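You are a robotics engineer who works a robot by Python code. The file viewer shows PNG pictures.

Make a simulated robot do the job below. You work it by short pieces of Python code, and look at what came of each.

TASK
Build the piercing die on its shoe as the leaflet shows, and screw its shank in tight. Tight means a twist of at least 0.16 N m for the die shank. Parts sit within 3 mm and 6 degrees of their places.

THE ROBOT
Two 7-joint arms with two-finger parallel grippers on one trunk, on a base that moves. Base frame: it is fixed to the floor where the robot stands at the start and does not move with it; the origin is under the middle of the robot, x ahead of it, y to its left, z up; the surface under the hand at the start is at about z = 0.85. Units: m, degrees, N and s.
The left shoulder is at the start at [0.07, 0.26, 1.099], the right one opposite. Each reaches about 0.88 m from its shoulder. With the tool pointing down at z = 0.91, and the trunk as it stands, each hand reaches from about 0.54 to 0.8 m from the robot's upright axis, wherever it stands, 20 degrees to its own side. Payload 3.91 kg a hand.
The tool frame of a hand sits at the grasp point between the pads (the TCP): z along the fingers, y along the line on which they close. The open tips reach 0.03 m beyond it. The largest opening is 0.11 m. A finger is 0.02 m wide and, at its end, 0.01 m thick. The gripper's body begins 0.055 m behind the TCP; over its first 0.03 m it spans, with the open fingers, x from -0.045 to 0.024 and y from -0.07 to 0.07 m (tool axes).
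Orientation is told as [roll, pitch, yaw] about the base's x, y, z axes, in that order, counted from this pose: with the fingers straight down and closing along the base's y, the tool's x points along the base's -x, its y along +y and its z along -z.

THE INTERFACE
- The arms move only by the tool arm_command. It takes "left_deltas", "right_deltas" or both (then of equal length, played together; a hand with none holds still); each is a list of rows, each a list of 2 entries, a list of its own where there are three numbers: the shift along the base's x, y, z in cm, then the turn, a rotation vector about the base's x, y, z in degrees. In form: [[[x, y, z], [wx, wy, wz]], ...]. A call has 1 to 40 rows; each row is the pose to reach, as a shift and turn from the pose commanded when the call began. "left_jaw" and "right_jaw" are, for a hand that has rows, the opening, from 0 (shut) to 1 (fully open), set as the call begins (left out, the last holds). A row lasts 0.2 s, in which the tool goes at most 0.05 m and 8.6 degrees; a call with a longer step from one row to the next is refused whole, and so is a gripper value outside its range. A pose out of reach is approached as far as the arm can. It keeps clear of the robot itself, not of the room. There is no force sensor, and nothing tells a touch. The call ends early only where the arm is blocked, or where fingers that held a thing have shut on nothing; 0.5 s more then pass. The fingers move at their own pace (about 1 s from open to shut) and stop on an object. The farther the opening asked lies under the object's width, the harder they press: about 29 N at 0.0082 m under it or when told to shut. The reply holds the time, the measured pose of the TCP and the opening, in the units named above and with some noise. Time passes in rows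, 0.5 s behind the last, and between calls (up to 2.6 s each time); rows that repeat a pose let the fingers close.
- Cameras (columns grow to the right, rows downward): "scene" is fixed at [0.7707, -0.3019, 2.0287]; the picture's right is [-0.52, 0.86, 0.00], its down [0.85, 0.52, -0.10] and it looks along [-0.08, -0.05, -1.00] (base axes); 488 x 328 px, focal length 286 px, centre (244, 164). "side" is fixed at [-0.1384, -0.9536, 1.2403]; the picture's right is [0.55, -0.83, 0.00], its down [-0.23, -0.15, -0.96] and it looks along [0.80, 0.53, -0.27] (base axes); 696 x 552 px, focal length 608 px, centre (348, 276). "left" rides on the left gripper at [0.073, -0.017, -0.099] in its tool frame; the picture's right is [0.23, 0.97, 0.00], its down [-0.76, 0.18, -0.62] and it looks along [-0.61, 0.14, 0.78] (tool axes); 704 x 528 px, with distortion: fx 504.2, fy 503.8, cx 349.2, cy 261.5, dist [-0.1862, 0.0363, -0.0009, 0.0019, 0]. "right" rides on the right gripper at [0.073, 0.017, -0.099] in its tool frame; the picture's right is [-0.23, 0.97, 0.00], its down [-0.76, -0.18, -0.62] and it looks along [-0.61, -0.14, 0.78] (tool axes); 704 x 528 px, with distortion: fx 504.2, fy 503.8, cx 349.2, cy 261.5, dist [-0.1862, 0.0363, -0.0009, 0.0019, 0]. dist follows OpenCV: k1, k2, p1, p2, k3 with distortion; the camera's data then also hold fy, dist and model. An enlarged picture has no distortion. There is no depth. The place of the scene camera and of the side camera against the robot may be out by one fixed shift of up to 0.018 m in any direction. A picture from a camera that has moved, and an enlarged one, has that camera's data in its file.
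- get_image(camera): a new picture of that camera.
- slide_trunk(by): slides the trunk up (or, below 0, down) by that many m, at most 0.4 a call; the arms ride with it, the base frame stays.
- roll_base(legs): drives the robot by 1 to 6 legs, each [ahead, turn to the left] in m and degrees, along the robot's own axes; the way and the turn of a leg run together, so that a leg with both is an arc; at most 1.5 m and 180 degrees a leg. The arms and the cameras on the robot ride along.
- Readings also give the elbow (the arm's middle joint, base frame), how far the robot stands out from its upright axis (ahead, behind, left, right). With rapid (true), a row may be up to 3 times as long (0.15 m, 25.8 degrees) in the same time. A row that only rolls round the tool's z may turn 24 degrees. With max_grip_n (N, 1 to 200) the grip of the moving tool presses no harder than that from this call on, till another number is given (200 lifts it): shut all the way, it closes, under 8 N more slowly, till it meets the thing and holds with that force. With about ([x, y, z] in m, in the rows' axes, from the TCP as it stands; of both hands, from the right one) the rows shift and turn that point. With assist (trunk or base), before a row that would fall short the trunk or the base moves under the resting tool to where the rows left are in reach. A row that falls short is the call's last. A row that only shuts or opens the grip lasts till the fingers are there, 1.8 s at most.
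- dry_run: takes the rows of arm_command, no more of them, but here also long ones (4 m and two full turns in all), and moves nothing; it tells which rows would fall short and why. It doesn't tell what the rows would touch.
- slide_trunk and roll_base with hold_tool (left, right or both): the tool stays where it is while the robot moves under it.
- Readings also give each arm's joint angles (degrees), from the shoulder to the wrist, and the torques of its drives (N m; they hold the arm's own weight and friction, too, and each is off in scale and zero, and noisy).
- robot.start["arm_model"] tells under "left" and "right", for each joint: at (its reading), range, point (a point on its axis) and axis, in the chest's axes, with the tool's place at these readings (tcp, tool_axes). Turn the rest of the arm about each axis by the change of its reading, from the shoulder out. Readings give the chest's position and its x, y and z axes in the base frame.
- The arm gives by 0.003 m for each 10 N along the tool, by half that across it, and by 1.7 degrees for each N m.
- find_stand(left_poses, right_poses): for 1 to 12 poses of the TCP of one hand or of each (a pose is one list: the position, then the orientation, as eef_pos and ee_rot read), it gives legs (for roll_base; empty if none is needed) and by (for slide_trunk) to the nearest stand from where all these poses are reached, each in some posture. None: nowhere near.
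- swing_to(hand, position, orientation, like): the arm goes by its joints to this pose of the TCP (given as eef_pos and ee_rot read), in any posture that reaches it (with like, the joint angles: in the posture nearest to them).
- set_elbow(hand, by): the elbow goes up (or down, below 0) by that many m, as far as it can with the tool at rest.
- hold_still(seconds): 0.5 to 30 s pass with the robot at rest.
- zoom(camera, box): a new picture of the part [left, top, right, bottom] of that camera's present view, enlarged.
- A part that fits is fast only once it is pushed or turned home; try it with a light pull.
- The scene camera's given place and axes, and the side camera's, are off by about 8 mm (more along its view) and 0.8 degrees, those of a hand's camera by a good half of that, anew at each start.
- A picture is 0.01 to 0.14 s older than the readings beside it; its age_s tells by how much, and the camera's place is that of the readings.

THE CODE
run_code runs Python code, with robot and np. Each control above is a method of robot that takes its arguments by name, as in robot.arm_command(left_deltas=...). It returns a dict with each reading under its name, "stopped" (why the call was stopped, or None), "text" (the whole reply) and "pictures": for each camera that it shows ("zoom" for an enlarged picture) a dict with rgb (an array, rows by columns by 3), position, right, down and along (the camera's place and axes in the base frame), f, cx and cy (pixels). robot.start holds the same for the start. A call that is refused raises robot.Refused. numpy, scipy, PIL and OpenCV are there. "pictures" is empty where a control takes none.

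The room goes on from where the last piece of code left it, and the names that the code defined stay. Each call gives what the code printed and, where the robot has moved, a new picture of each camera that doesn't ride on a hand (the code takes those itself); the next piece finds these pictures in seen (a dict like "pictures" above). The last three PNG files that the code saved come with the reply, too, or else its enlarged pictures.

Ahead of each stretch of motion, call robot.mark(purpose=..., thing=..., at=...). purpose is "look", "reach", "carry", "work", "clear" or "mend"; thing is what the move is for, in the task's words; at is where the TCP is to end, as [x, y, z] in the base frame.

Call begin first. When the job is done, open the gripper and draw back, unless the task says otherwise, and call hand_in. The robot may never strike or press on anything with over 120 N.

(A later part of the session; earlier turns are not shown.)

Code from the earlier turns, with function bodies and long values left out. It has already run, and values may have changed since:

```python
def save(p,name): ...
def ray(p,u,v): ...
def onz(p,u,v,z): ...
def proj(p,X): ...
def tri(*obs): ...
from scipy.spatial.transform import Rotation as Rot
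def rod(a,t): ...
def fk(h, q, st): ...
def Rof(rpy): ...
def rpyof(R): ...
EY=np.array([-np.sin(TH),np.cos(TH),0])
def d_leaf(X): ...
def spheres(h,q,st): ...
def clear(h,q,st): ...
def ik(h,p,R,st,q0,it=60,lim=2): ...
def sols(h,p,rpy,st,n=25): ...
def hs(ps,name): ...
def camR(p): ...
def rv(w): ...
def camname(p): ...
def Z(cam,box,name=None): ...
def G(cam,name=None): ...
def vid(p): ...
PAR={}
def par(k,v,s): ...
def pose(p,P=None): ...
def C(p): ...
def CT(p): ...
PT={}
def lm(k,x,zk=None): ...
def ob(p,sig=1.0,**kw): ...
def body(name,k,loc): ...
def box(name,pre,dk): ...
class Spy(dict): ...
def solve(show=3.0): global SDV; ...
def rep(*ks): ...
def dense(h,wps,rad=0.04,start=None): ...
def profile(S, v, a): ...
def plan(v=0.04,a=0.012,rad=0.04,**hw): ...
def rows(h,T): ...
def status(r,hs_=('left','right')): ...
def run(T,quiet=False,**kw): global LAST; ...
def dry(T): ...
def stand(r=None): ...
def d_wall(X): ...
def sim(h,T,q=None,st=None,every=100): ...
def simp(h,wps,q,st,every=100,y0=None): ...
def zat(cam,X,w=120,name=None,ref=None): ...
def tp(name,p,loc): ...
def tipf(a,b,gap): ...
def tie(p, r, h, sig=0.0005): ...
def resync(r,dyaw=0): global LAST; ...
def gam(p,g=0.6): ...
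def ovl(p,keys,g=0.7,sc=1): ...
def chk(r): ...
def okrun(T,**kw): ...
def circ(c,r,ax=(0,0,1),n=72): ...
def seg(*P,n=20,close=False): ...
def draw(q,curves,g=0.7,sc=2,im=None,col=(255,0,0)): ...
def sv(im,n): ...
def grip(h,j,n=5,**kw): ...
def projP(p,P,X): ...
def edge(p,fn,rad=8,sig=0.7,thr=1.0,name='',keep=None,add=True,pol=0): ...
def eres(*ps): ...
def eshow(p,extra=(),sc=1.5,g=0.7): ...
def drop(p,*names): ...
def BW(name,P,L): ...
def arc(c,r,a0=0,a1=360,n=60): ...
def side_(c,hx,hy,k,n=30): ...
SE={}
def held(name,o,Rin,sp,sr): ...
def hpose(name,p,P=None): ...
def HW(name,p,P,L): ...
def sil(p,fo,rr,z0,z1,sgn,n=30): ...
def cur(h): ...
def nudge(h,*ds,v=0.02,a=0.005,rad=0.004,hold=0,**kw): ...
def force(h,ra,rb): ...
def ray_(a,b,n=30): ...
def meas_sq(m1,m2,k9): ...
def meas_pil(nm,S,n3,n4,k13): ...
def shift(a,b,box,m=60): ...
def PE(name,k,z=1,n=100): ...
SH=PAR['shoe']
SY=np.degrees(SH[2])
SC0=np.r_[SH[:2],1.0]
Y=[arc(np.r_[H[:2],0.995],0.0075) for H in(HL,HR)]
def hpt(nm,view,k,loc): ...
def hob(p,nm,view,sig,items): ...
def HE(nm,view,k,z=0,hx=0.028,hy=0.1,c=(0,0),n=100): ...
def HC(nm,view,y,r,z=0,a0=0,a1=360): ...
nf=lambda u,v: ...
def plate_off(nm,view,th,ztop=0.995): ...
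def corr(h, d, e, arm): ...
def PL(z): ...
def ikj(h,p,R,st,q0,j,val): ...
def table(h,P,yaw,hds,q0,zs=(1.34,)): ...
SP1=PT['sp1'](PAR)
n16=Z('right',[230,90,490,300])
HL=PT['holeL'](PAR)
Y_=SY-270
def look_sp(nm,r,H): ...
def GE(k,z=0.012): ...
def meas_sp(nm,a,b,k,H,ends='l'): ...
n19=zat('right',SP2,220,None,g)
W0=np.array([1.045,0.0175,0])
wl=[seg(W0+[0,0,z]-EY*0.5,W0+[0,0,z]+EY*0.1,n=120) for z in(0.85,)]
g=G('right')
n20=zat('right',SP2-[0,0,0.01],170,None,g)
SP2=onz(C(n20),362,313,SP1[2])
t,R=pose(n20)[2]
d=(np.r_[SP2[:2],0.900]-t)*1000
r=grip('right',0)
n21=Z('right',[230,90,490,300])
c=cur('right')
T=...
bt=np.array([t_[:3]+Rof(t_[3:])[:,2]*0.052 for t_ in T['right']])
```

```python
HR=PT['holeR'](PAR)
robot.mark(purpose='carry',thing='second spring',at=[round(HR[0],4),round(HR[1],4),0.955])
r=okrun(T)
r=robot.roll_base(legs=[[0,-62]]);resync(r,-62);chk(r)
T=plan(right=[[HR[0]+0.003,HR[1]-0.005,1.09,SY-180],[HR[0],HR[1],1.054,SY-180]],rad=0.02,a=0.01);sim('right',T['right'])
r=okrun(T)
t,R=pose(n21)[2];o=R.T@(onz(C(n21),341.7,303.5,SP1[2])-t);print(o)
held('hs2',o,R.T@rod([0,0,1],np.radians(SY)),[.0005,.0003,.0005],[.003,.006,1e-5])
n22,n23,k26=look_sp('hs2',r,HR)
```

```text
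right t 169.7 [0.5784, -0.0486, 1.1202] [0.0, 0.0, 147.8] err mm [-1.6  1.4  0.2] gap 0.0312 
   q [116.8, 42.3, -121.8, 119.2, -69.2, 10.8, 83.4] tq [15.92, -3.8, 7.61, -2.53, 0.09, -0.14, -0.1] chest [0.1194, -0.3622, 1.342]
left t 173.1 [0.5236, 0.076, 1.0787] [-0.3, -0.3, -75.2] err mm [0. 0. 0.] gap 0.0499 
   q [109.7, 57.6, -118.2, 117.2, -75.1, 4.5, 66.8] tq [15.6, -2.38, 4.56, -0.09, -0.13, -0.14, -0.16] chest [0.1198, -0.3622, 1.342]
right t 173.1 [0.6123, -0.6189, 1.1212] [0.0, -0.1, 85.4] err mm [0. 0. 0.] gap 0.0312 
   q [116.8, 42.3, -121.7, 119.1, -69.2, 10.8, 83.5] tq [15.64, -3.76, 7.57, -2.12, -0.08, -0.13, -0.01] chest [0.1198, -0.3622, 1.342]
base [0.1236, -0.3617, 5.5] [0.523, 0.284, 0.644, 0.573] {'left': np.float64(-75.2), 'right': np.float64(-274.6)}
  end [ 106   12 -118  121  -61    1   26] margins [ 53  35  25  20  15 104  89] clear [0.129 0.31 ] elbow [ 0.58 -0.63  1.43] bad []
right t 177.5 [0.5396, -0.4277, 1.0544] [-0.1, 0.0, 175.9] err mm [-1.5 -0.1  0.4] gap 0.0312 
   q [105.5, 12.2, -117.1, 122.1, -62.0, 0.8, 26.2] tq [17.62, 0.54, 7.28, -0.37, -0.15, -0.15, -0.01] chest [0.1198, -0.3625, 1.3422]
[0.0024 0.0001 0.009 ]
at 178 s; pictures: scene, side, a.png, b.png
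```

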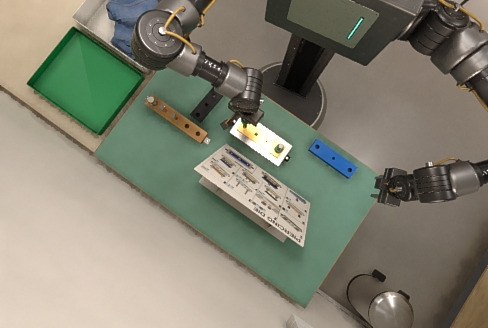

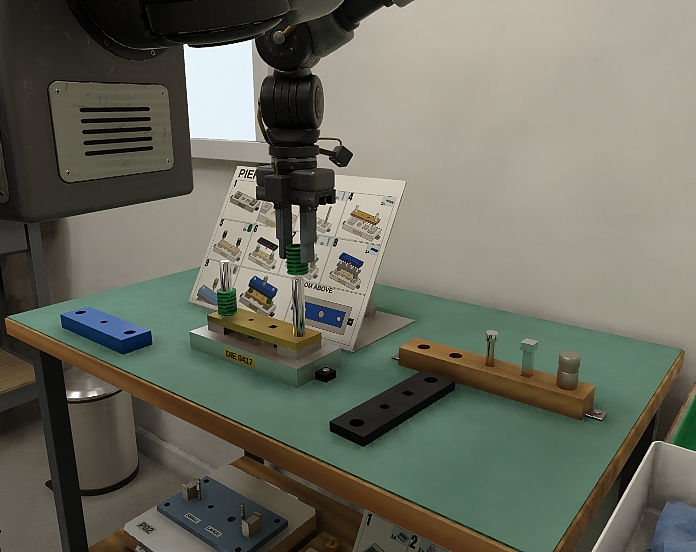

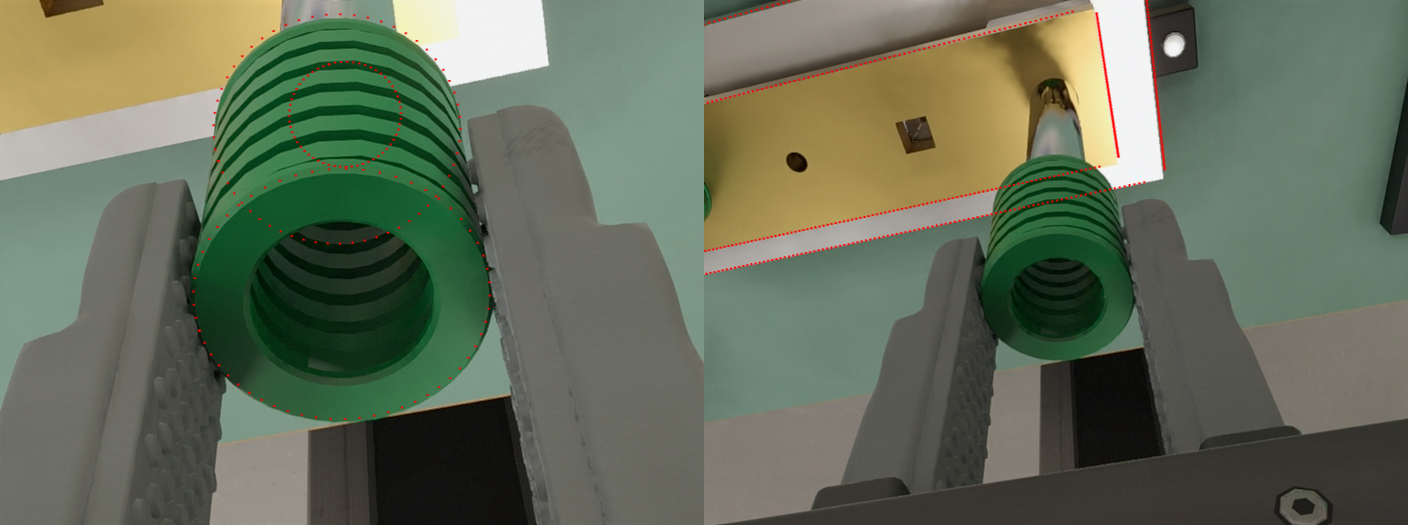

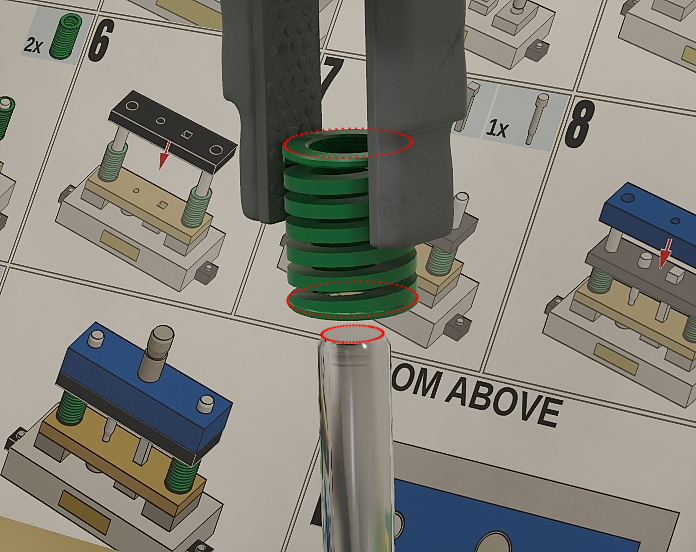

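```python
def meas_sp2(nm,a,b,k,H):
    edge(b,SE['shf'],4,name='shf',keep=lambda u,v:(u<285)|(u>410));edge(b,SE['shr'],4,name='shr');edge(b,SE['shb'],4,name='shb')
    edge(a,lambda P:HW(nm,a,P,arc((0,0,0),P['spd'][0],20,140)),4,name='top')
    edge(a,lambda P:HW(nm,a,P,arc((0,0,-0.0006),P['spd'][1]-0.0006,0,160)),4,name='in')
    edge(k,lambda P:HW(nm,a,P,arc((0,0,-P['spd'][3]),0.0155,50,220)),3,name='bot')
    solve();eres(a,b,k);rep(nm,'spd',vid(a))
    t,R=hpose(nm,a);d=(t-0.04*R[:,2]-np.r_[H[:2],0.995])*1000;e=np.degrees(np.cross([0,0,1],R[:,2]));print(d,e);return d,e
d,e=meas_sp2('hs2',n22,n23,k26,HR)
assert np.abs(d[:2]).max()<2.5 and np.abs(e).max()<1
s,o=corr('right',d,e,[0,0,-0.049]);r0=r
r=nudge('right',[s[0],s[1],-5,*o],[s[0],s[1],s[2]-6,*o],v=0.005,a=0.003);F=force('right',r0,r);print(F)
if F[2]<4:
    r=nudge('right',[0,0,-85.5],v=0.016,a=0.005);print(force('right',r0,r))
k27=zat('side',np.r_[HR[:2],0.95],130);sv(eshow(k27,[arc(np.r_[HR[:2],0.9055],0.0155)],sc=1),'a.png');print(PAR['blk'],PAR['blkd'])
```

```text
rms 0.29
[('shf', 72, 0.1), ('shr', 71, 0.3), ('shb', 14, 0.4), ('top', 55, 0.6), ('in', 60, 0.3), ('bot', 60, 0.3)]
hs2 [-0.5 -0.1  0.2  0.  -2.   0. ] +- [0.2 0.1 0.3 2.9 5.4 0. ]
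spd [15.4 10.3 15.8 40.4] +- [0.1 0.1 0.3 0.4]
v_0.6114_-0.4492_1.1501 [ 0.2 -0.5  0.7 -0.7 -0.3 -0.1] +- [0.3 0.2 0.3 0.8 0.8 0.8]
[1.0137 0.2862 7.9161] [ 0.0609 -0.1633  0.    ]
right t 178.6 [0.5408, -0.4277, 1.0383] [0.2, -0.4, 175.8] err mm [ 0.6  0.2 -1.8] gap 0.0312 
   q [103.7, 11.9, -117.9, 121.0, -61.8, -0.4, 25.3] tq [17.06, -0.53, 6.51, 0.24, 0.03, -0.09, 0.0] chest [0.1216, -0.3614, 1.3415]
[ 0.9 -0.3  2.6]
right t 180.8 [0.5409, -0.4281, 0.9552] [0.1, -0.2, 175.8] err mm [ 0.7 -0.2  0.6] gap 0.0312 
   q [93.6, 10.1, -123.4, 113.8, -58.3, -9.1, 19.7] tq [15.88, -0.88, 6.13, 0.57, 0.26, 0.06, -0.13] chest [0.1211, -0.361, 1.3432]
[ 2.  -0.9  4.8]
[ 0.5125 -0.6119  1.4303] [0.0276 0.0999 0.0132]
at 181 s; pictures: scene, side, a.png
```

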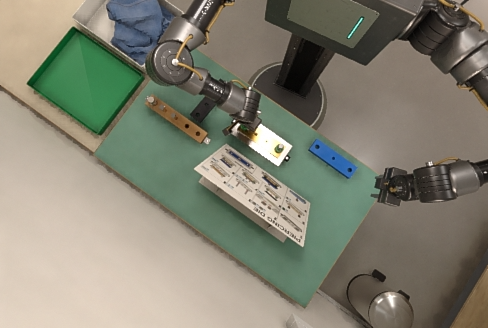

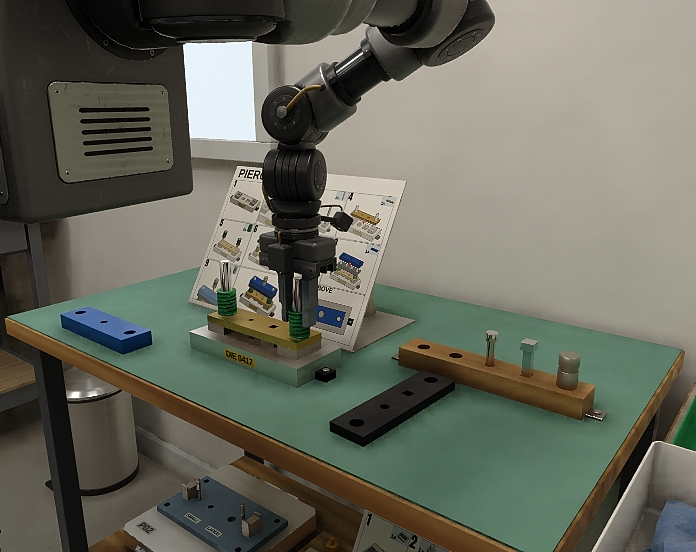

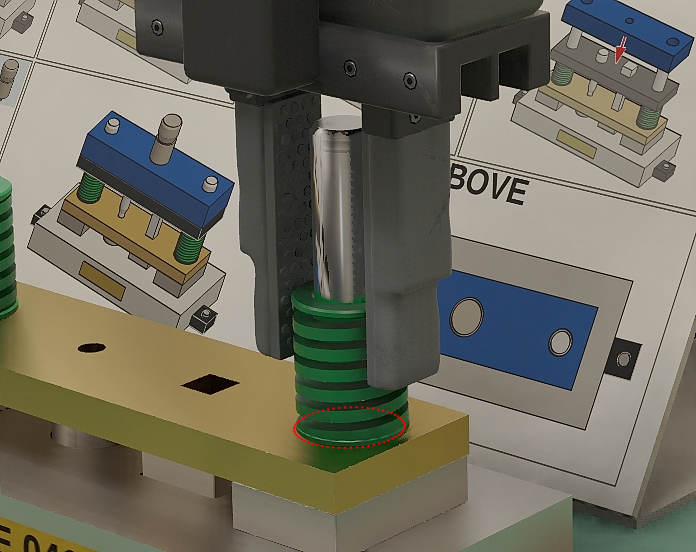

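```python
BK=PAR['blk'];BY=np.degrees(BK[2])-270
robot.mark(purpose='clear',thing='second spring',at=[0.541,-0.428,1.05])
r=grip('right',0.75,n=1,quiet=True);print(r['right_finger_gap'])
robot.mark(purpose='reach',thing='black punch plate',at=[round(BK[0],4),round(BK[1],4),0.881])
c=cur('right');T=plan(right=[[c[0],c[1],1.065,c[5]],[BK[0]+0.005,BK[1]+0.01,1.03,BY],[BK[0],BK[1],0.93,BY]],rad=[0.03,0.06],a=0.01);sim('right',T['right'])
r=okrun(T)
n24=Z('right',[100,0,610,380]);tie(n24,r,'right')
sv(eshow(n24,[PE('blk',k)(PAR) for k in'fbrl']+[arc(PT['blk'+k](PAR),rr) for k,rr in(('L',0.0092),('pL',0.0065))],sc=1,g=0.5),'a.png')
```

```text
0.0828
  end [  90   40 -130  126  -56  -22    2] margins [ 63  33  17  10  22  93 146] clear [0.1   0.323] elbow [ 0.54 -0.81  1.33] bad []
right t 184.8 [0.5121, -0.6135, 0.9302] [-0.1, -0.4, 172.3] err mm [-0.4 -1.6  0.2] gap 0.0828 
   q [86.4, 42.6, -123.1, 125.5, -61.1, -21.8, 1.2] tq [14.67, 0.06, 5.57, 2.89, 0.06, -0.12, -0.05] chest [0.1225, -0.3612, 1.3423]
at 185 s; pictures: scene, side, a.png
```

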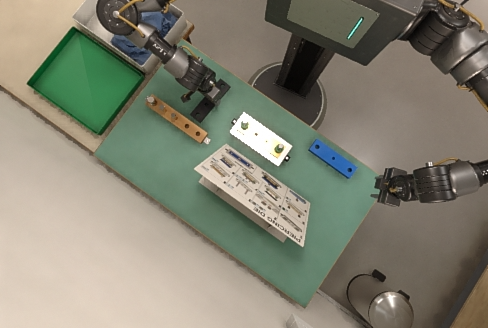

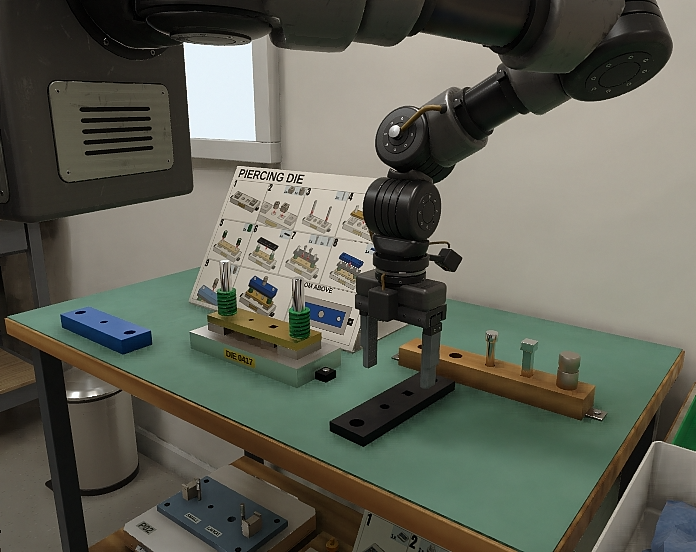

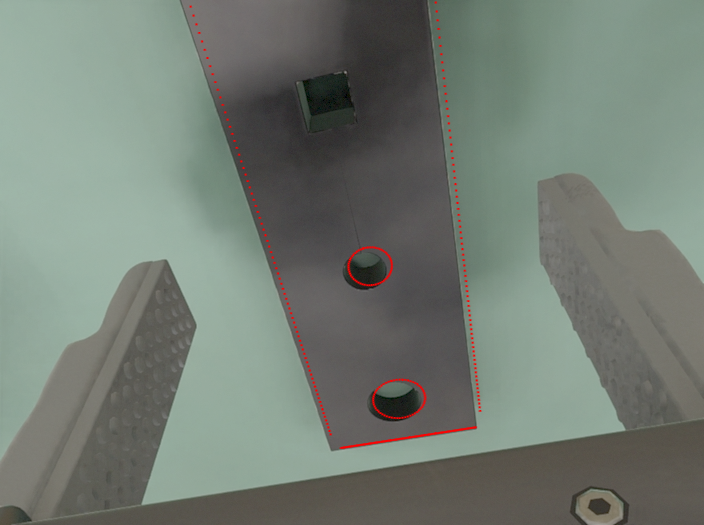

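```python
ob(n24,1,blkpL=(365,269.5),blkL=(394.5,402),blk_bl=(331,451),blk_fl=(477,428),blkpR=(326,103));solve();BK=PAR['blk'];BY=np.degrees(BK[2])-270;rep('blk','blkd',vid(n24))
t,R=pose(n24)[2];tgt=np.r_[BK[:2],PAR['zt'][0]+0.0296+0.002];d=(tgt-t)*1000;e=np.degrees(Rot.from_matrix(R@Rof([0,0,BY]).T).as_rotvec());print(d,e)
s,o=corr('right',-d,e,[0,0,0])
r=nudge('right',[s[0],s[1],s[2]/2,*o],[*s,*o],a=0.007)
r=grip('right',0);rg0=r;assert 0.054<r['right_finger_gap']<0.057
n25=Z('right',[100,0,610,380]);tie(n25,r,'right')
robot.mark(purpose='carry',thing='black punch plate',at=[round(SH[0],4),round(SH[1],4),0.977])
r=nudge('right',[0,0,15],v=0.006,a=0.003);print(force('right',rg0,r))
n26=Z('right',[100,0,610,380]);print(shift(n25,n26,(275,120,375,225),20),shift(n25,n26,(340,335,415,405),20))
k28=zat('side',tgt,150);hs([gam(n26,0.5),gam(k28)[:525]],'a.png')
c=cur('right')
T=plan(right=[[c[0],c[1],0.96,BY],[0.55,-0.60,1.07,BY-25],[SH[0],SH[1],1.075,SY-270],[SH[0],SH[1],1.036,SY-270]],rad=[0.04,0.05,0.025],a=0.005,v=0.03);dry(T);sim('right',T['right'])
def plate_clear(T,dz=0.032):
    m=1
    for t_ in T:
        Pp=t_[:3]+np.array([[x,y,dz] for x in np.linspace(-.1,.1,21) for y in(-.028,0,.028)])@Rof(t_[3:]).T
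        for H in(HL,HR):m=min(m,np.hypot(np.maximum(0,np.linalg.norm(Pp[:,:2]-H[:2],axis=1)-0.009),np.maximum(0,Pp[:,2]-0.995)).min())
    return m
print(plate_clear(T['right'][:-4]))
```

```text
rms 0.29
blk [ 512.4 -611.8 1430.3] +- [0.2 0.2 1. ]
blkd [27.6 99.9 13.3] +- [0.1 0.1 0.2]
v_0.5820_-0.6378_1.0266 [ 0.7 -1.8  0.5 -0.3  0.4 -0.3] +- [0.3 0.2 0.3 0.8 0.8 0.8]
[  0.2495   1.0714 -48.1911] [0.0713 0.2766 0.4355]
right t 186.1 [0.513, -0.6111, 0.8813] [-0.1, 0.4, 171.7] err mm [ 0.2 -0.2 -0.5] gap 0.0828 
   q [79.3, 41.3, -123.4, 119.0, -56.6, -26.1, -3.8] tq [13.96, 0.6, 5.3, 4.29, 0.01, -0.15, -0.04] chest [0.1225, -0.3615, 1.3423]
right t 187.7 [0.5132, -0.6114, 0.8812] [-0.1, 0.2, 171.6] err mm [ 0.4 -0.5 -0.6] gap 0.0556 
   q [79.3, 41.3, -123.3, 118.9, -56.6, -25.9, -3.9] tq [14.82, -0.92, 5.96, 3.38, -0.3, 0.25, 0.12] chest [0.1224, -0.3616, 1.3423]
right t 189.5 [0.5128, -0.6113, 0.8967] [0.0, 0.3, 171.8] err mm [ 0.  -0.4 -0.1] gap 0.0556 
   q [81.2, 41.7, -122.9, 121.3, -58.7, -25.3, -1.6] tq [16.6, -0.06, 7.58, 4.97, 0.01, -0.12, -0.08] chest [0.1233, -0.3628, 1.3413]
[-0.5 -0.8 -7.3]
(array([0.04, 0.06]), 0.93) (array([-0.  ,  0.03]), 0.99)
24 rows: every row is in reach
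  end [  98    2 -109  109  -70    1  115] margins [65 25 24 12 13 90 56] clear [0.118 0.328] elbow [ 0.59 -0.56  1.38] bad []
0.04516060051071913
at 190 s; pictures: scene, side, a.png
```

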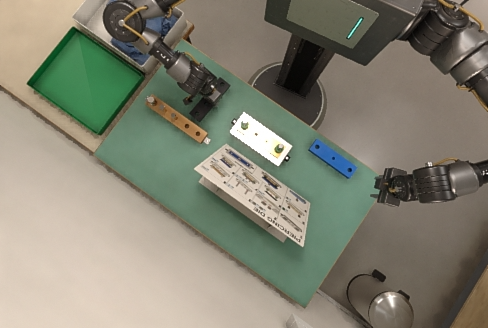

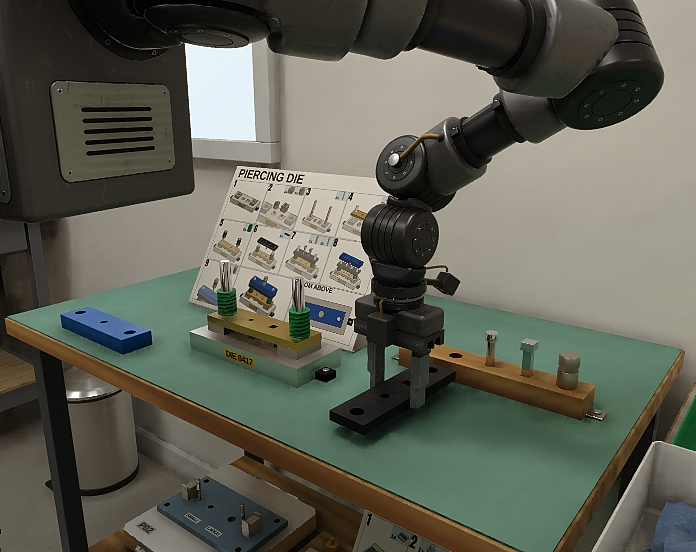

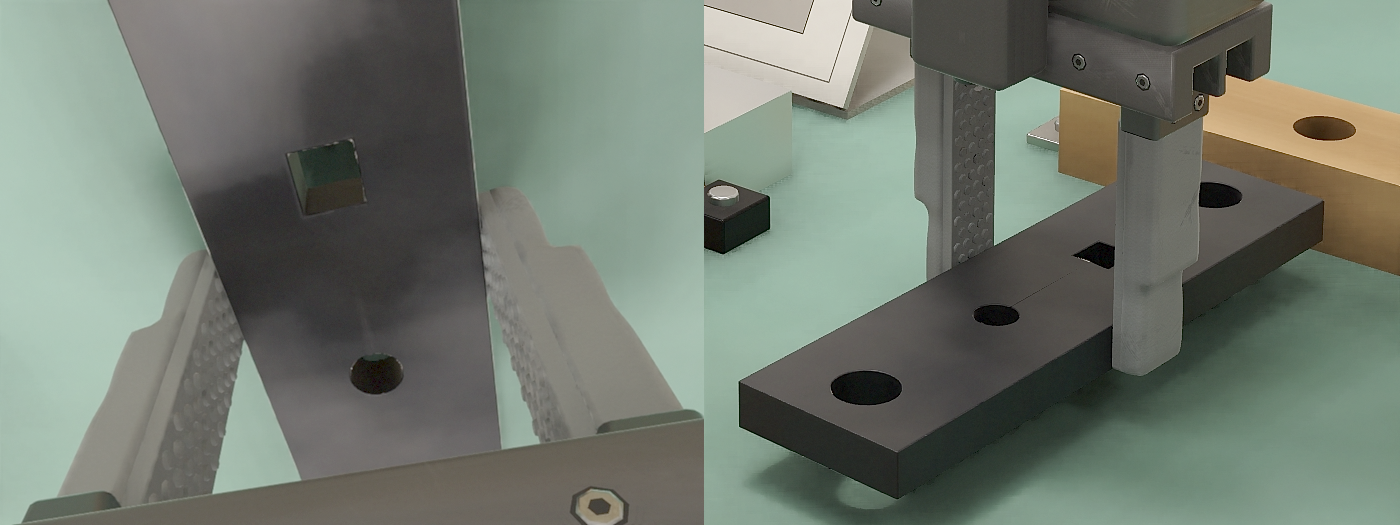

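```python
r=okrun(T)
n27=Z('right',[100,0,610,380]);tie(n27,r,'right');print(shift(n25,n27,(340,335,415,405),20))
t,R=pose(n25)[2];o=R.T@(np.r_[PAR['blk'][:2],PAR['zt'][0]+0.014]-t);o[1]=0;print(o)
held('hk',o,Rof([0,0,-270]).T,[.001,.0003,.001],[.005,.008,.003])
hob(n27,'hk',n27,1,[((0,.025,0),(376.5,375))]);edge(n27,SE['shf'],4,name='shf',keep=lambda u,v:v<180);solve()
k29=zat('side',SC0,140);q3_=zat('scene',SC0,82)
X=[HW('hk',n27,PAR,side_((0,0,z),0.028,0.1,k,60)) for k in'fr' for z in(0,-0.014)]+[HW('hk',n27,PAR,arc((0,y,0),0.0095)) for y in(-0.08,0.08)]
sv(eshow(k29,X+Y,sc=1.5,g=0.5),'a.png');sv(eshow(q3_,X,sc=1.5,g=0.5),'b.png');sv(eshow(n27,X,sc=1),'c.png')
```

```text
right t 195.6 [0.546, -0.3482, 1.0351] [-0.1, 0.0, 86.1] err mm [-1.2 -0.3 -0.9] gap 0.0556 
   q [97.4, 2.5, -109.0, 108.8, -70.1, 0.9, 114.8] tq [20.98, 0.28, 9.8, -0.44, -0.12, -0.01, -0.07] chest [0.1233, -0.3611, 1.3441]
(array([-0.97,  6.32]), 0.46)
[-0.0011  0.      0.0176]
rms 0.29
at 196 s; pictures: scene, side, a.png, b.png, c.png
```

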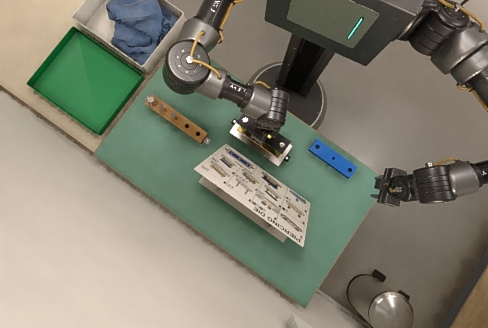

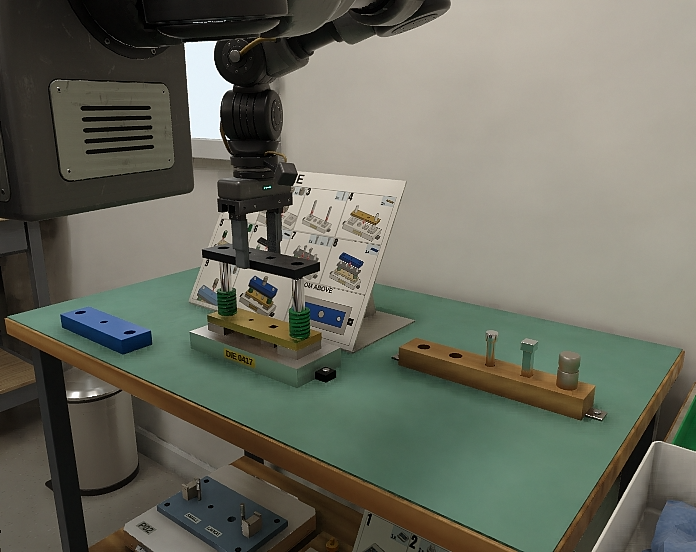

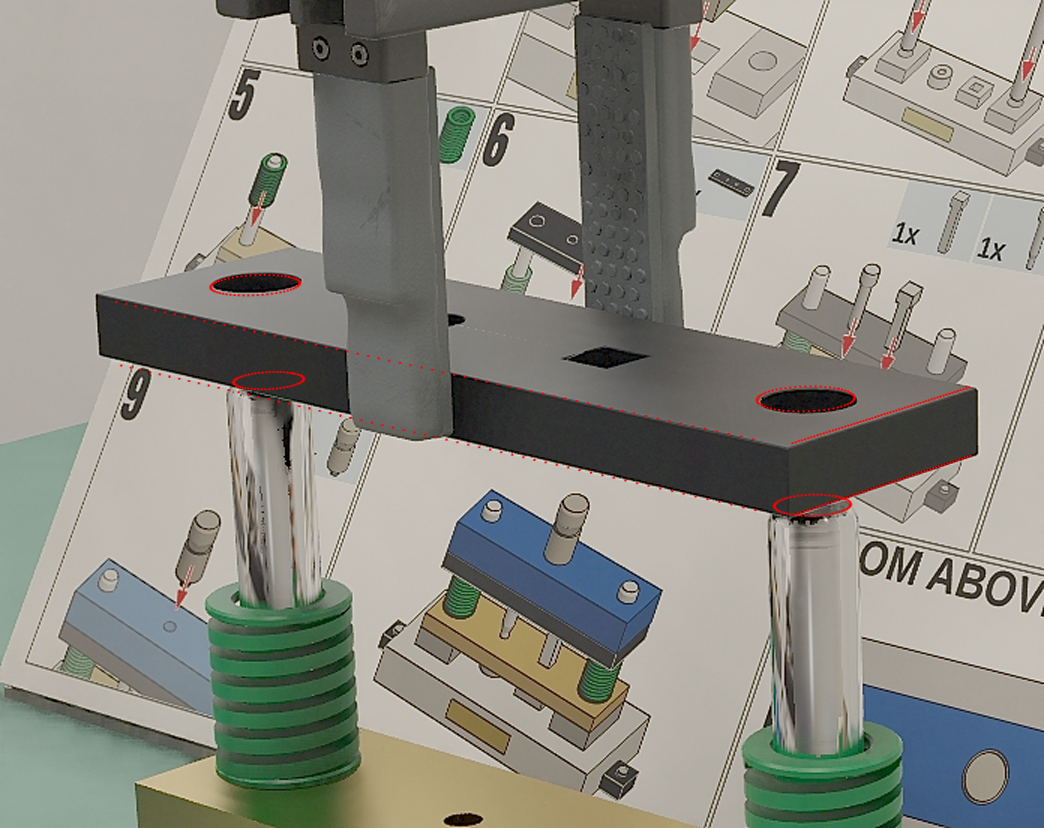

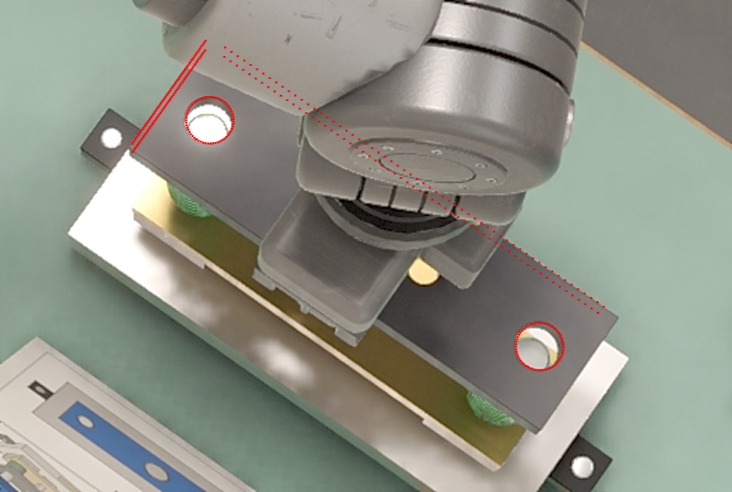

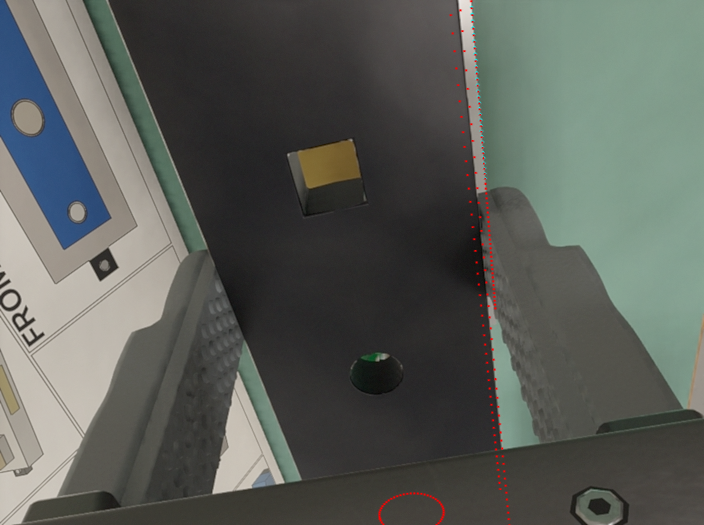

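```python
nf=lambda u,v:(u<205)|(u>308)
edge(k29,HE('hk',n27,'f',-0.0138,0.0278),3,name='f0',keep=nf);edge(k29,HE('hk',n27,'r',-0.0138,hy=0.0998),3,name='r0');edge(k29,HE('hk',n27,'b',-0.0001,0.0277),3,name='b',keep=lambda u,v:(u>460)|((u>297)&(u<385)));edge(k29,HE('hk',n27,'l',-0.0001,hy=0.0997),3,name='l')
hob(k29,'hk',n27,1,[((0,.08,0),(255/1.5,281.5/1.5)),((0,-.08,0),(808.5/1.5,400/1.5))])
edge(k29,lambda P:HW('hk',n27,P,ray_((0.0279,-0.0999,-0.002),(0.0279,-0.0999,-0.012))),3,name='v1');edge(k29,lambda P:HW('hk',n27,P,ray_((-0.0279,0.0999,-0.002),(-0.0279,0.0999,-0.012))),3,name='v2')
for k in'fb':edge(n27,HE('hk',n27,k,-0.0004),3,name=k,keep=lambda u,v:v<440)
edge(q3_,HE('hk',n27,'f',-0.0004),3,name='f',keep=lambda u,v:u>345);edge(q3_,HE('hk',n27,'l',-0.0004),3,name='l');edge(q3_,HE('hk',n27,'r',-0.0004),3,name='r',keep=lambda u,v:v>55);edge(q3_,HE('hk',n27,'b',-0.0136),3,name='b',keep=lambda u,v:(u<165)|(u>260))
solve();eres(k29,n27,q3_);rep('hk',vid(n27));d,e=plate_off('hk',n27,0.014)
assert np.abs(d[:2]).max()<2.5 and np.abs(e).max()<1
s,o=corr('right',d,e,[0,0,-0.032]);r0=r
r=nudge('right',[s[0],s[1],-4.5,*o],[s[0],s[1],s[2]-6,*o],v=0.005,a=0.003);F=force('right',r0,r);print(F)
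k30=zat('side',np.r_[SH[:2],0.97],170,'a.png')
```

```text
rms 0.28
[('shf', 30, 0.1), ('f0', 72, 0.2), ('r0', 100, 0.4), ('b', 58, 0.3), ('l', 91, 0.4), ('v1', 30, 0.2), ('v2', 30, 0.4), ('f', 55, 0.5), ('b', 56, 0.7), ('f', 23, 0.2), ('l', 100, 0.2), ('r', 60, 0.4), ('b', 57, 0.3)]
hk [ 0.6 -0.   0.7 -1.  -5.5  0.5] +- [0.3 0.1 0.3 3.1 1.3 1.4]
v_0.5241_-0.4192_1.1326 [-0.1 -0.6  1.  -0.1  0.1  0.2] +- [0.2 0.3 0.2 0.8 0.7 0.8]
offset [-0.6901  0.0844  7.7881] rot [ 0.3219 -0.0792  0.3757]
right t 196.9 [0.5483, -0.3485, 1.0213] [-0.1, 0.0, 85.4] err mm [ 0.4 -0.7 -0.9] gap 0.0556 
   q [96.2, 2.3, -110.3, 107.8, -69.1, -0.1, 114.4] tq [20.63, -0.31, 9.72, -0.59, -0.04, -0.13, 0.02] chest [0.1218, -0.3619, 1.3417]
[-0.3 -0.6  1.3]
at 197 s; pictures: scene, side, a.png
```

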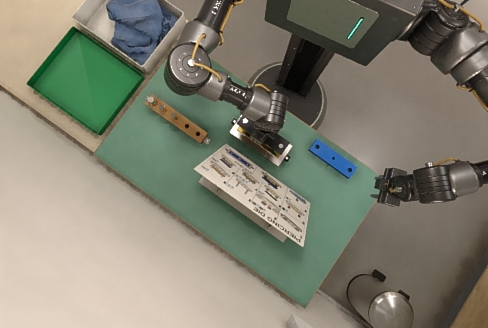

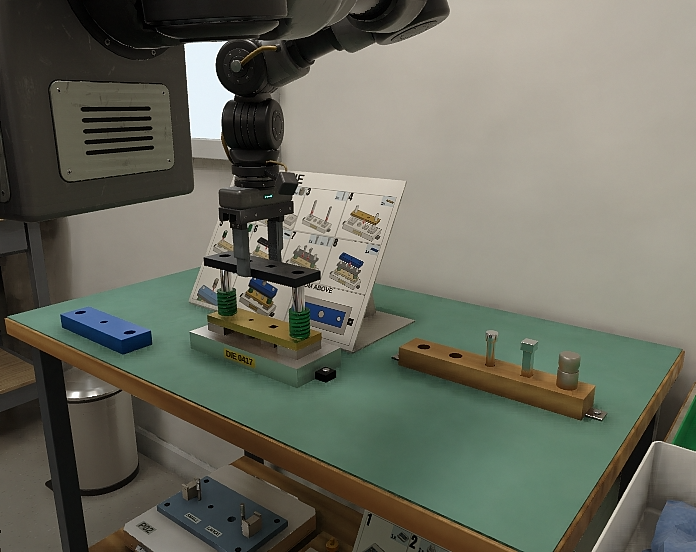

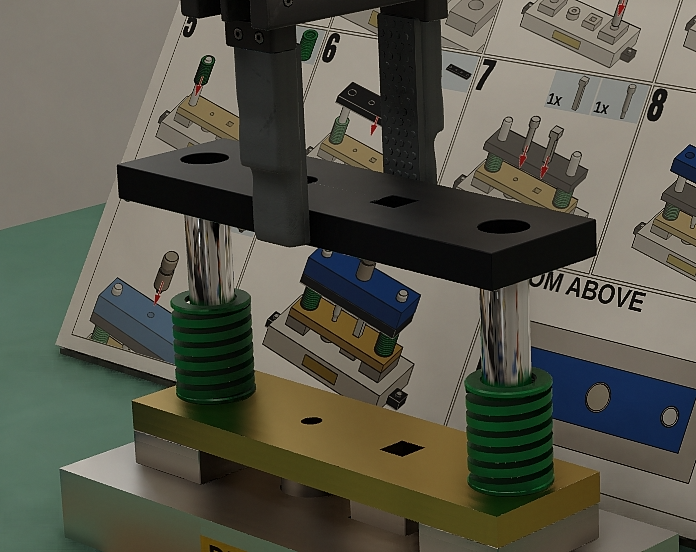

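```python
r=nudge('right',[0,0,-47.5],v=0.009,a=0.003);print(force('right',r0,r))
k30=zat('side',np.r_[SH[:2],0.95],170);sv(eshow(k30,PL(0.052)+PL(0.066),sc=1.5,g=0.5),'a.png')
k31=zat('side',PT['spunch'](PAR)-[0,0,0.02],116,'b.png');print(PT['rpunch'](PAR),PT['spunch'](PAR),PT['shank'](PAR),PAR['zrack'])
print(proj(C(k31),[PT[k](PAR)-[0,0,z] for k in('rpunch','spunch','shank') for z in(0,0.01)]))
```

```text
right t 198.7 [0.5475, -0.3493, 0.9779] [-0.2, 0.0, 85.4] err mm [-0.4 -1.5  3.2] gap 0.0556 
   q [91.5, 1.4, -113.7, 104.2, -66.7, -4.3, 111.6] tq [17.23, -1.18, 6.53, 1.21, 0.09, 0.18, -0.05] chest [0.1215, -0.3619, 1.3412]
[ 2.2  0.  11.1]
[ 0.6519 -0.6866  0.9287] [ 0.6474 -0.7415  0.9287] [ 0.6441 -0.7963  0.923 ] [0.8784]
[[131.5333 140.2774]
 [128.8793 179.8422]
 [356.7589 194.8868]
 [353.2516 235.8418]
 [598.7091 276.0513]
 [594.2351 318.2794]]
at 199 s; pictures: scene, side, a.png, b.png
```

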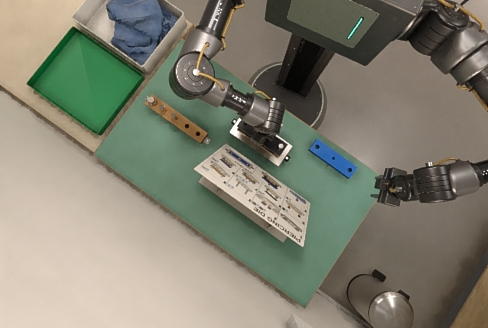

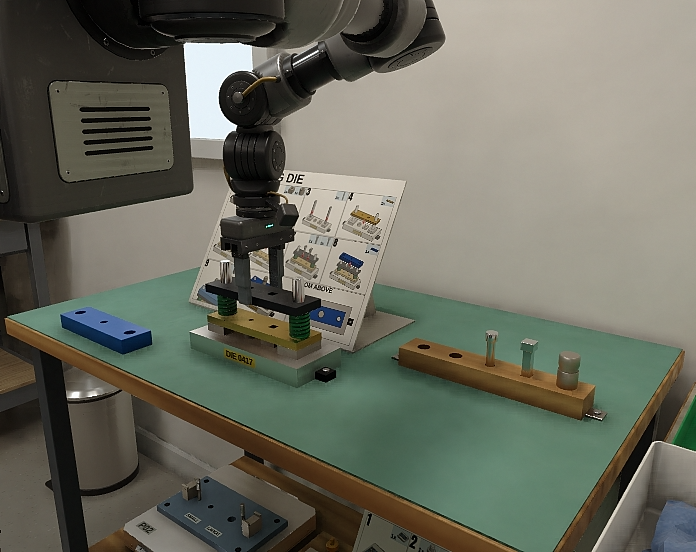

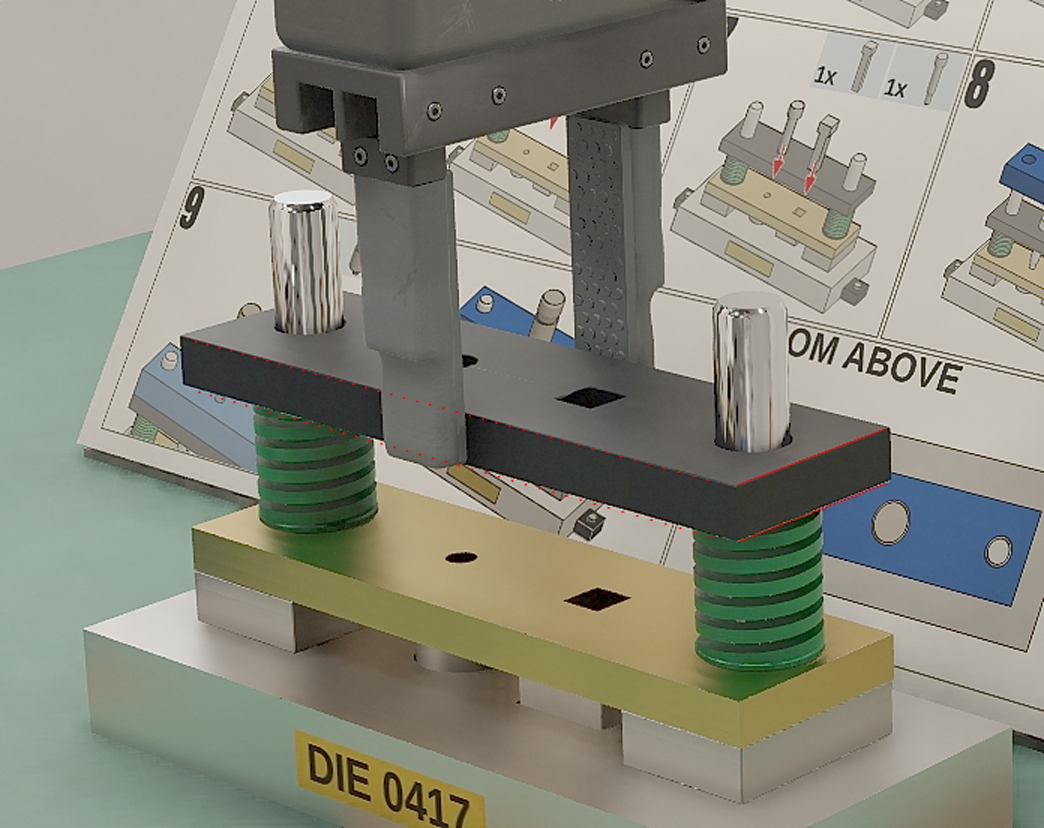

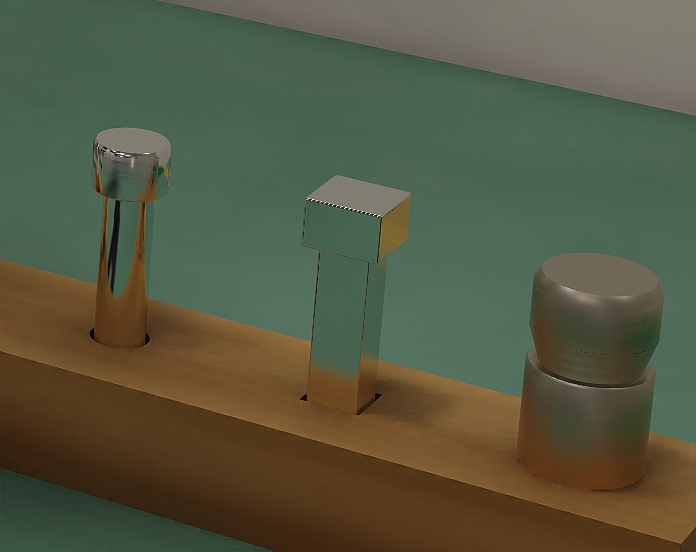

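```python
RP=PT['rpunch'](PAR)
robot.mark(purpose='clear',thing='black punch plate',at=[0.548,-0.348,1.06])
r=grip('right',0.66,n=1,quiet=True);print(r['right_finger_gap'])
robot.mark(purpose='reach',thing='round punch',at=[round(RP[0],4),round(RP[1],4),0.948])
c=cur('right');T=plan(right=[[c[0],c[1],1.065,Y_],[RP[0],RP[1]+0.005,1.05,Y_],[RP[0],RP[1],0.975,Y_]],rad=[0.03,0.05],a=0.01);sim('right',T['right'])
r=okrun(T)
n28=Z('right',[240,30,480,210]);n29=Z('right',[100,0,610,380]);tie(n28,r,'right');q4_=zat('scene',np.r_[SH[:2],0.95],82)
X=[arc(RP,0.0082),arc(np.r_[RP[:2],PAR['zrack']],0.007)]
hs([eshow(n28,X,sc=1),eshow(n29,X+[arc(PT[k](PAR),0.01) for k in('pil1b','pil2b')],sc=1)],'a.png')
```

```text
0.0727
  end [  96   47 -122  100  -62   -1   62] margins [ 66  24  25  27  13 111  57] clear [0.087 0.265] elbow [ 0.52 -0.84  1.35] bad []
right t 203.9 [0.6521, -0.6864, 0.9745] [-0.1, 0.1, 85.4] err mm [ 0.2  0.2 -0.5] gap 0.0727 
   q [95.9, 46.7, -122.9, 100.0, -61.2, -0.8, 61.9] tq [16.11, -1.63, 7.06, -0.28, -0.03, -0.09, -0.05] chest [0.1214, -0.3612, 1.3429]
at 204 s; pictures: scene, side, a.png
```

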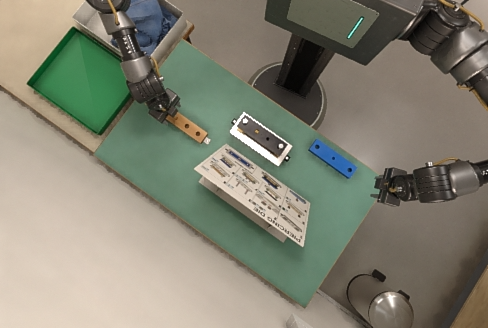

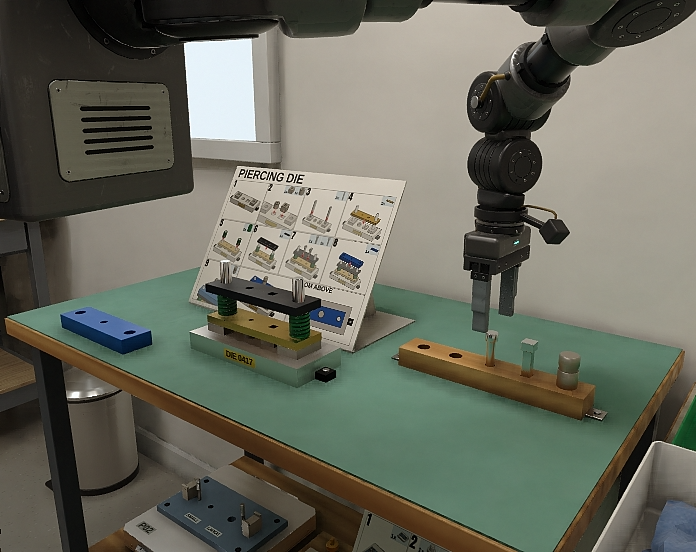

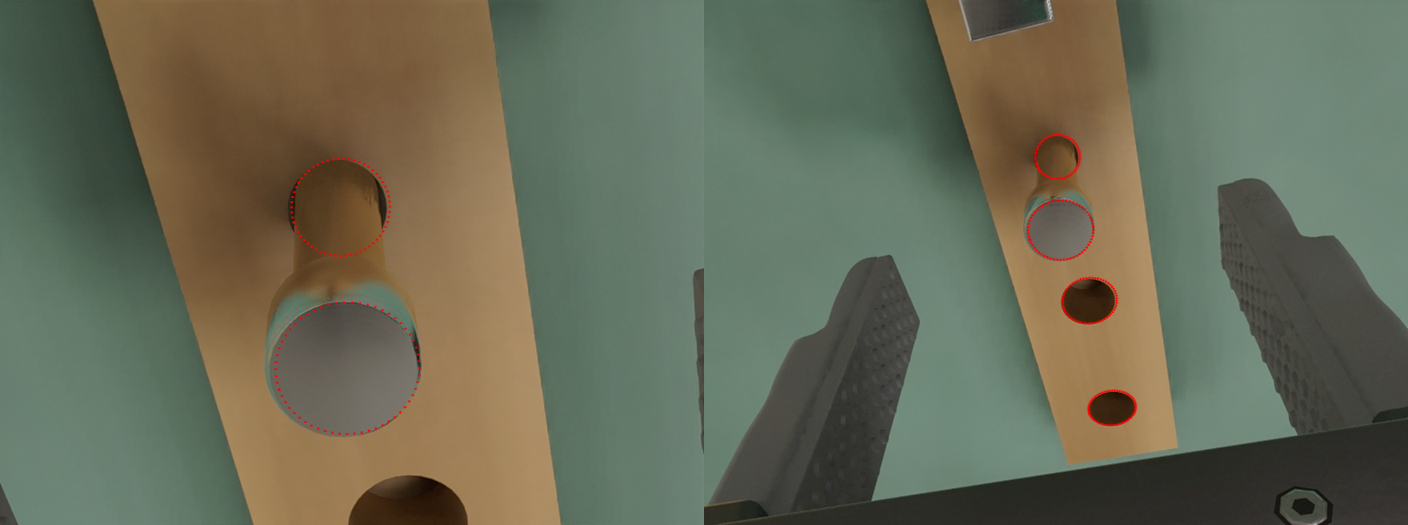

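```python
PT['rpb']=lambda P:np.r_[P['p_rpunch'],P['zrack']];ob(n28,1.5,rpunch=(344,369.5),rpb=(338,207));solve();RP=PT['rpunch'](PAR)
t,R=pose(n28)[2];d=(np.r_[RP[:2],0.9485]-t)*1000;e=np.degrees(Rot.from_matrix(R@Rof([0,0,Y_]).T).as_rotvec());print(d,e)
r=nudge('right',[d[0],d[1],d[2]/2],d,a=0.006,right_jaw=0.3)
r=grip('right',0,n=4);assert 0.016<r['right_finger_gap']<0.0185
n30=Z('right',[270,70,450,250]);tie(n30,r,'right');k32=zat('side',RP-[0,0,0.02],116)
PKL=PT['pkL'](PAR);PKR=PT['pkR'](PAR);c=cur('right')
robot.mark(purpose='carry',thing='round punch',at=[round(PKL[0],4),round(PKL[1],4),0.991])
T=plan(right=[[c[0],c[1],1.03,Y_],[0.62,-0.45,1.09,Y_],[PKL[0],PKL[1],1.095,Y_],[PKL[0],PKL[1],1.065,Y_]],rad=[0.035,0.06,0.02],a=0.007);sim('right',T['right'])
r=okrun(T)
n31=Z('right',[270,70,450,250]);n32=Z('right',[100,0,610,380]);n33=Z('right',[295,55,415,145]);tie(n31,r,'right');k33=zat('side',np.r_[PKL[:2],0.99],116)
t,R=pose(n30)[2];o=R.T@(RP-t);o[1]=0;print(o)
held('hr',o,Rof([0,0,-270]).T,[.0007,.0003,.0007],[.004,.015,1e-5])
X=[HC('hr',n31,0,0.0084)(PAR),HC('hr',n31,0,0.004,-0.076)(PAR),arc(np.r_[PKL[:2],0.9595],0.0065)]
hs([gam(n30),eshow(n31,X,sc=1)],'a.png');hs([eshow(n32,[GE(k,0.066)(PAR) for k in'fbl']+[SE['shf'](PAR)],sc=1),eshow(n33,X,sc=1)],'b.png');sv(eshow(k33,X,sc=1.5),'c.png')
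```

```text
rms 0.28
[ -0.485    0.5093 -25.6583] [-0.058  -0.018  -0.0715]
right t 205.1 [0.6523, -0.6874, 0.9489] [-0.1, 0.0, 85.4] err mm [ 0.9 -1.4 -0.4] gap 0.0327 
   q [92.5, 46.0, -123.0, 97.8, -58.8, -2.4, 60.7] tq [16.32, -1.37, 6.83, -0.73, 0.02, -0.13, -0.13] chest [0.1213, -0.3609, 1.3429]
right t 206.5 [0.6527, -0.6873, 0.9485] [-0.1, 0.1, 85.4] err mm [ 1.3 -1.3 -0.8] gap 0.0168 
   q [92.4, 45.9, -123.0, 97.7, -58.8, -2.4, 60.7] tq [16.61, -1.11, 6.79, -0.25, -0.03, -0.01, -0.05] chest [0.1213, -0.3609, 1.3429]
  end [ 100    0 -107  106  -71    6  115] margins [ 66  23  24  33  12 106  56] clear [0.069 0.266] elbow [ 0.58 -0.54  1.4 ] bad []
right t 210.5 [0.5481, -0.3239, 1.0651] [-0.1, 0.1, 85.5] err mm [-0.9 -1.1  0.1] gap 0.0168 
   q [102.4, -0.9, -109.0, 106.1, -68.3, 6.7, 116.3] tq [17.48, 0.96, 7.45, -1.27, 0.05, -0.08, -0.03] chest [0.1217, -0.3614, 1.3413]
[0.0008 0.     0.0179]
at 210 s; pictures: scene, side, a.png, b.png, c.png
```

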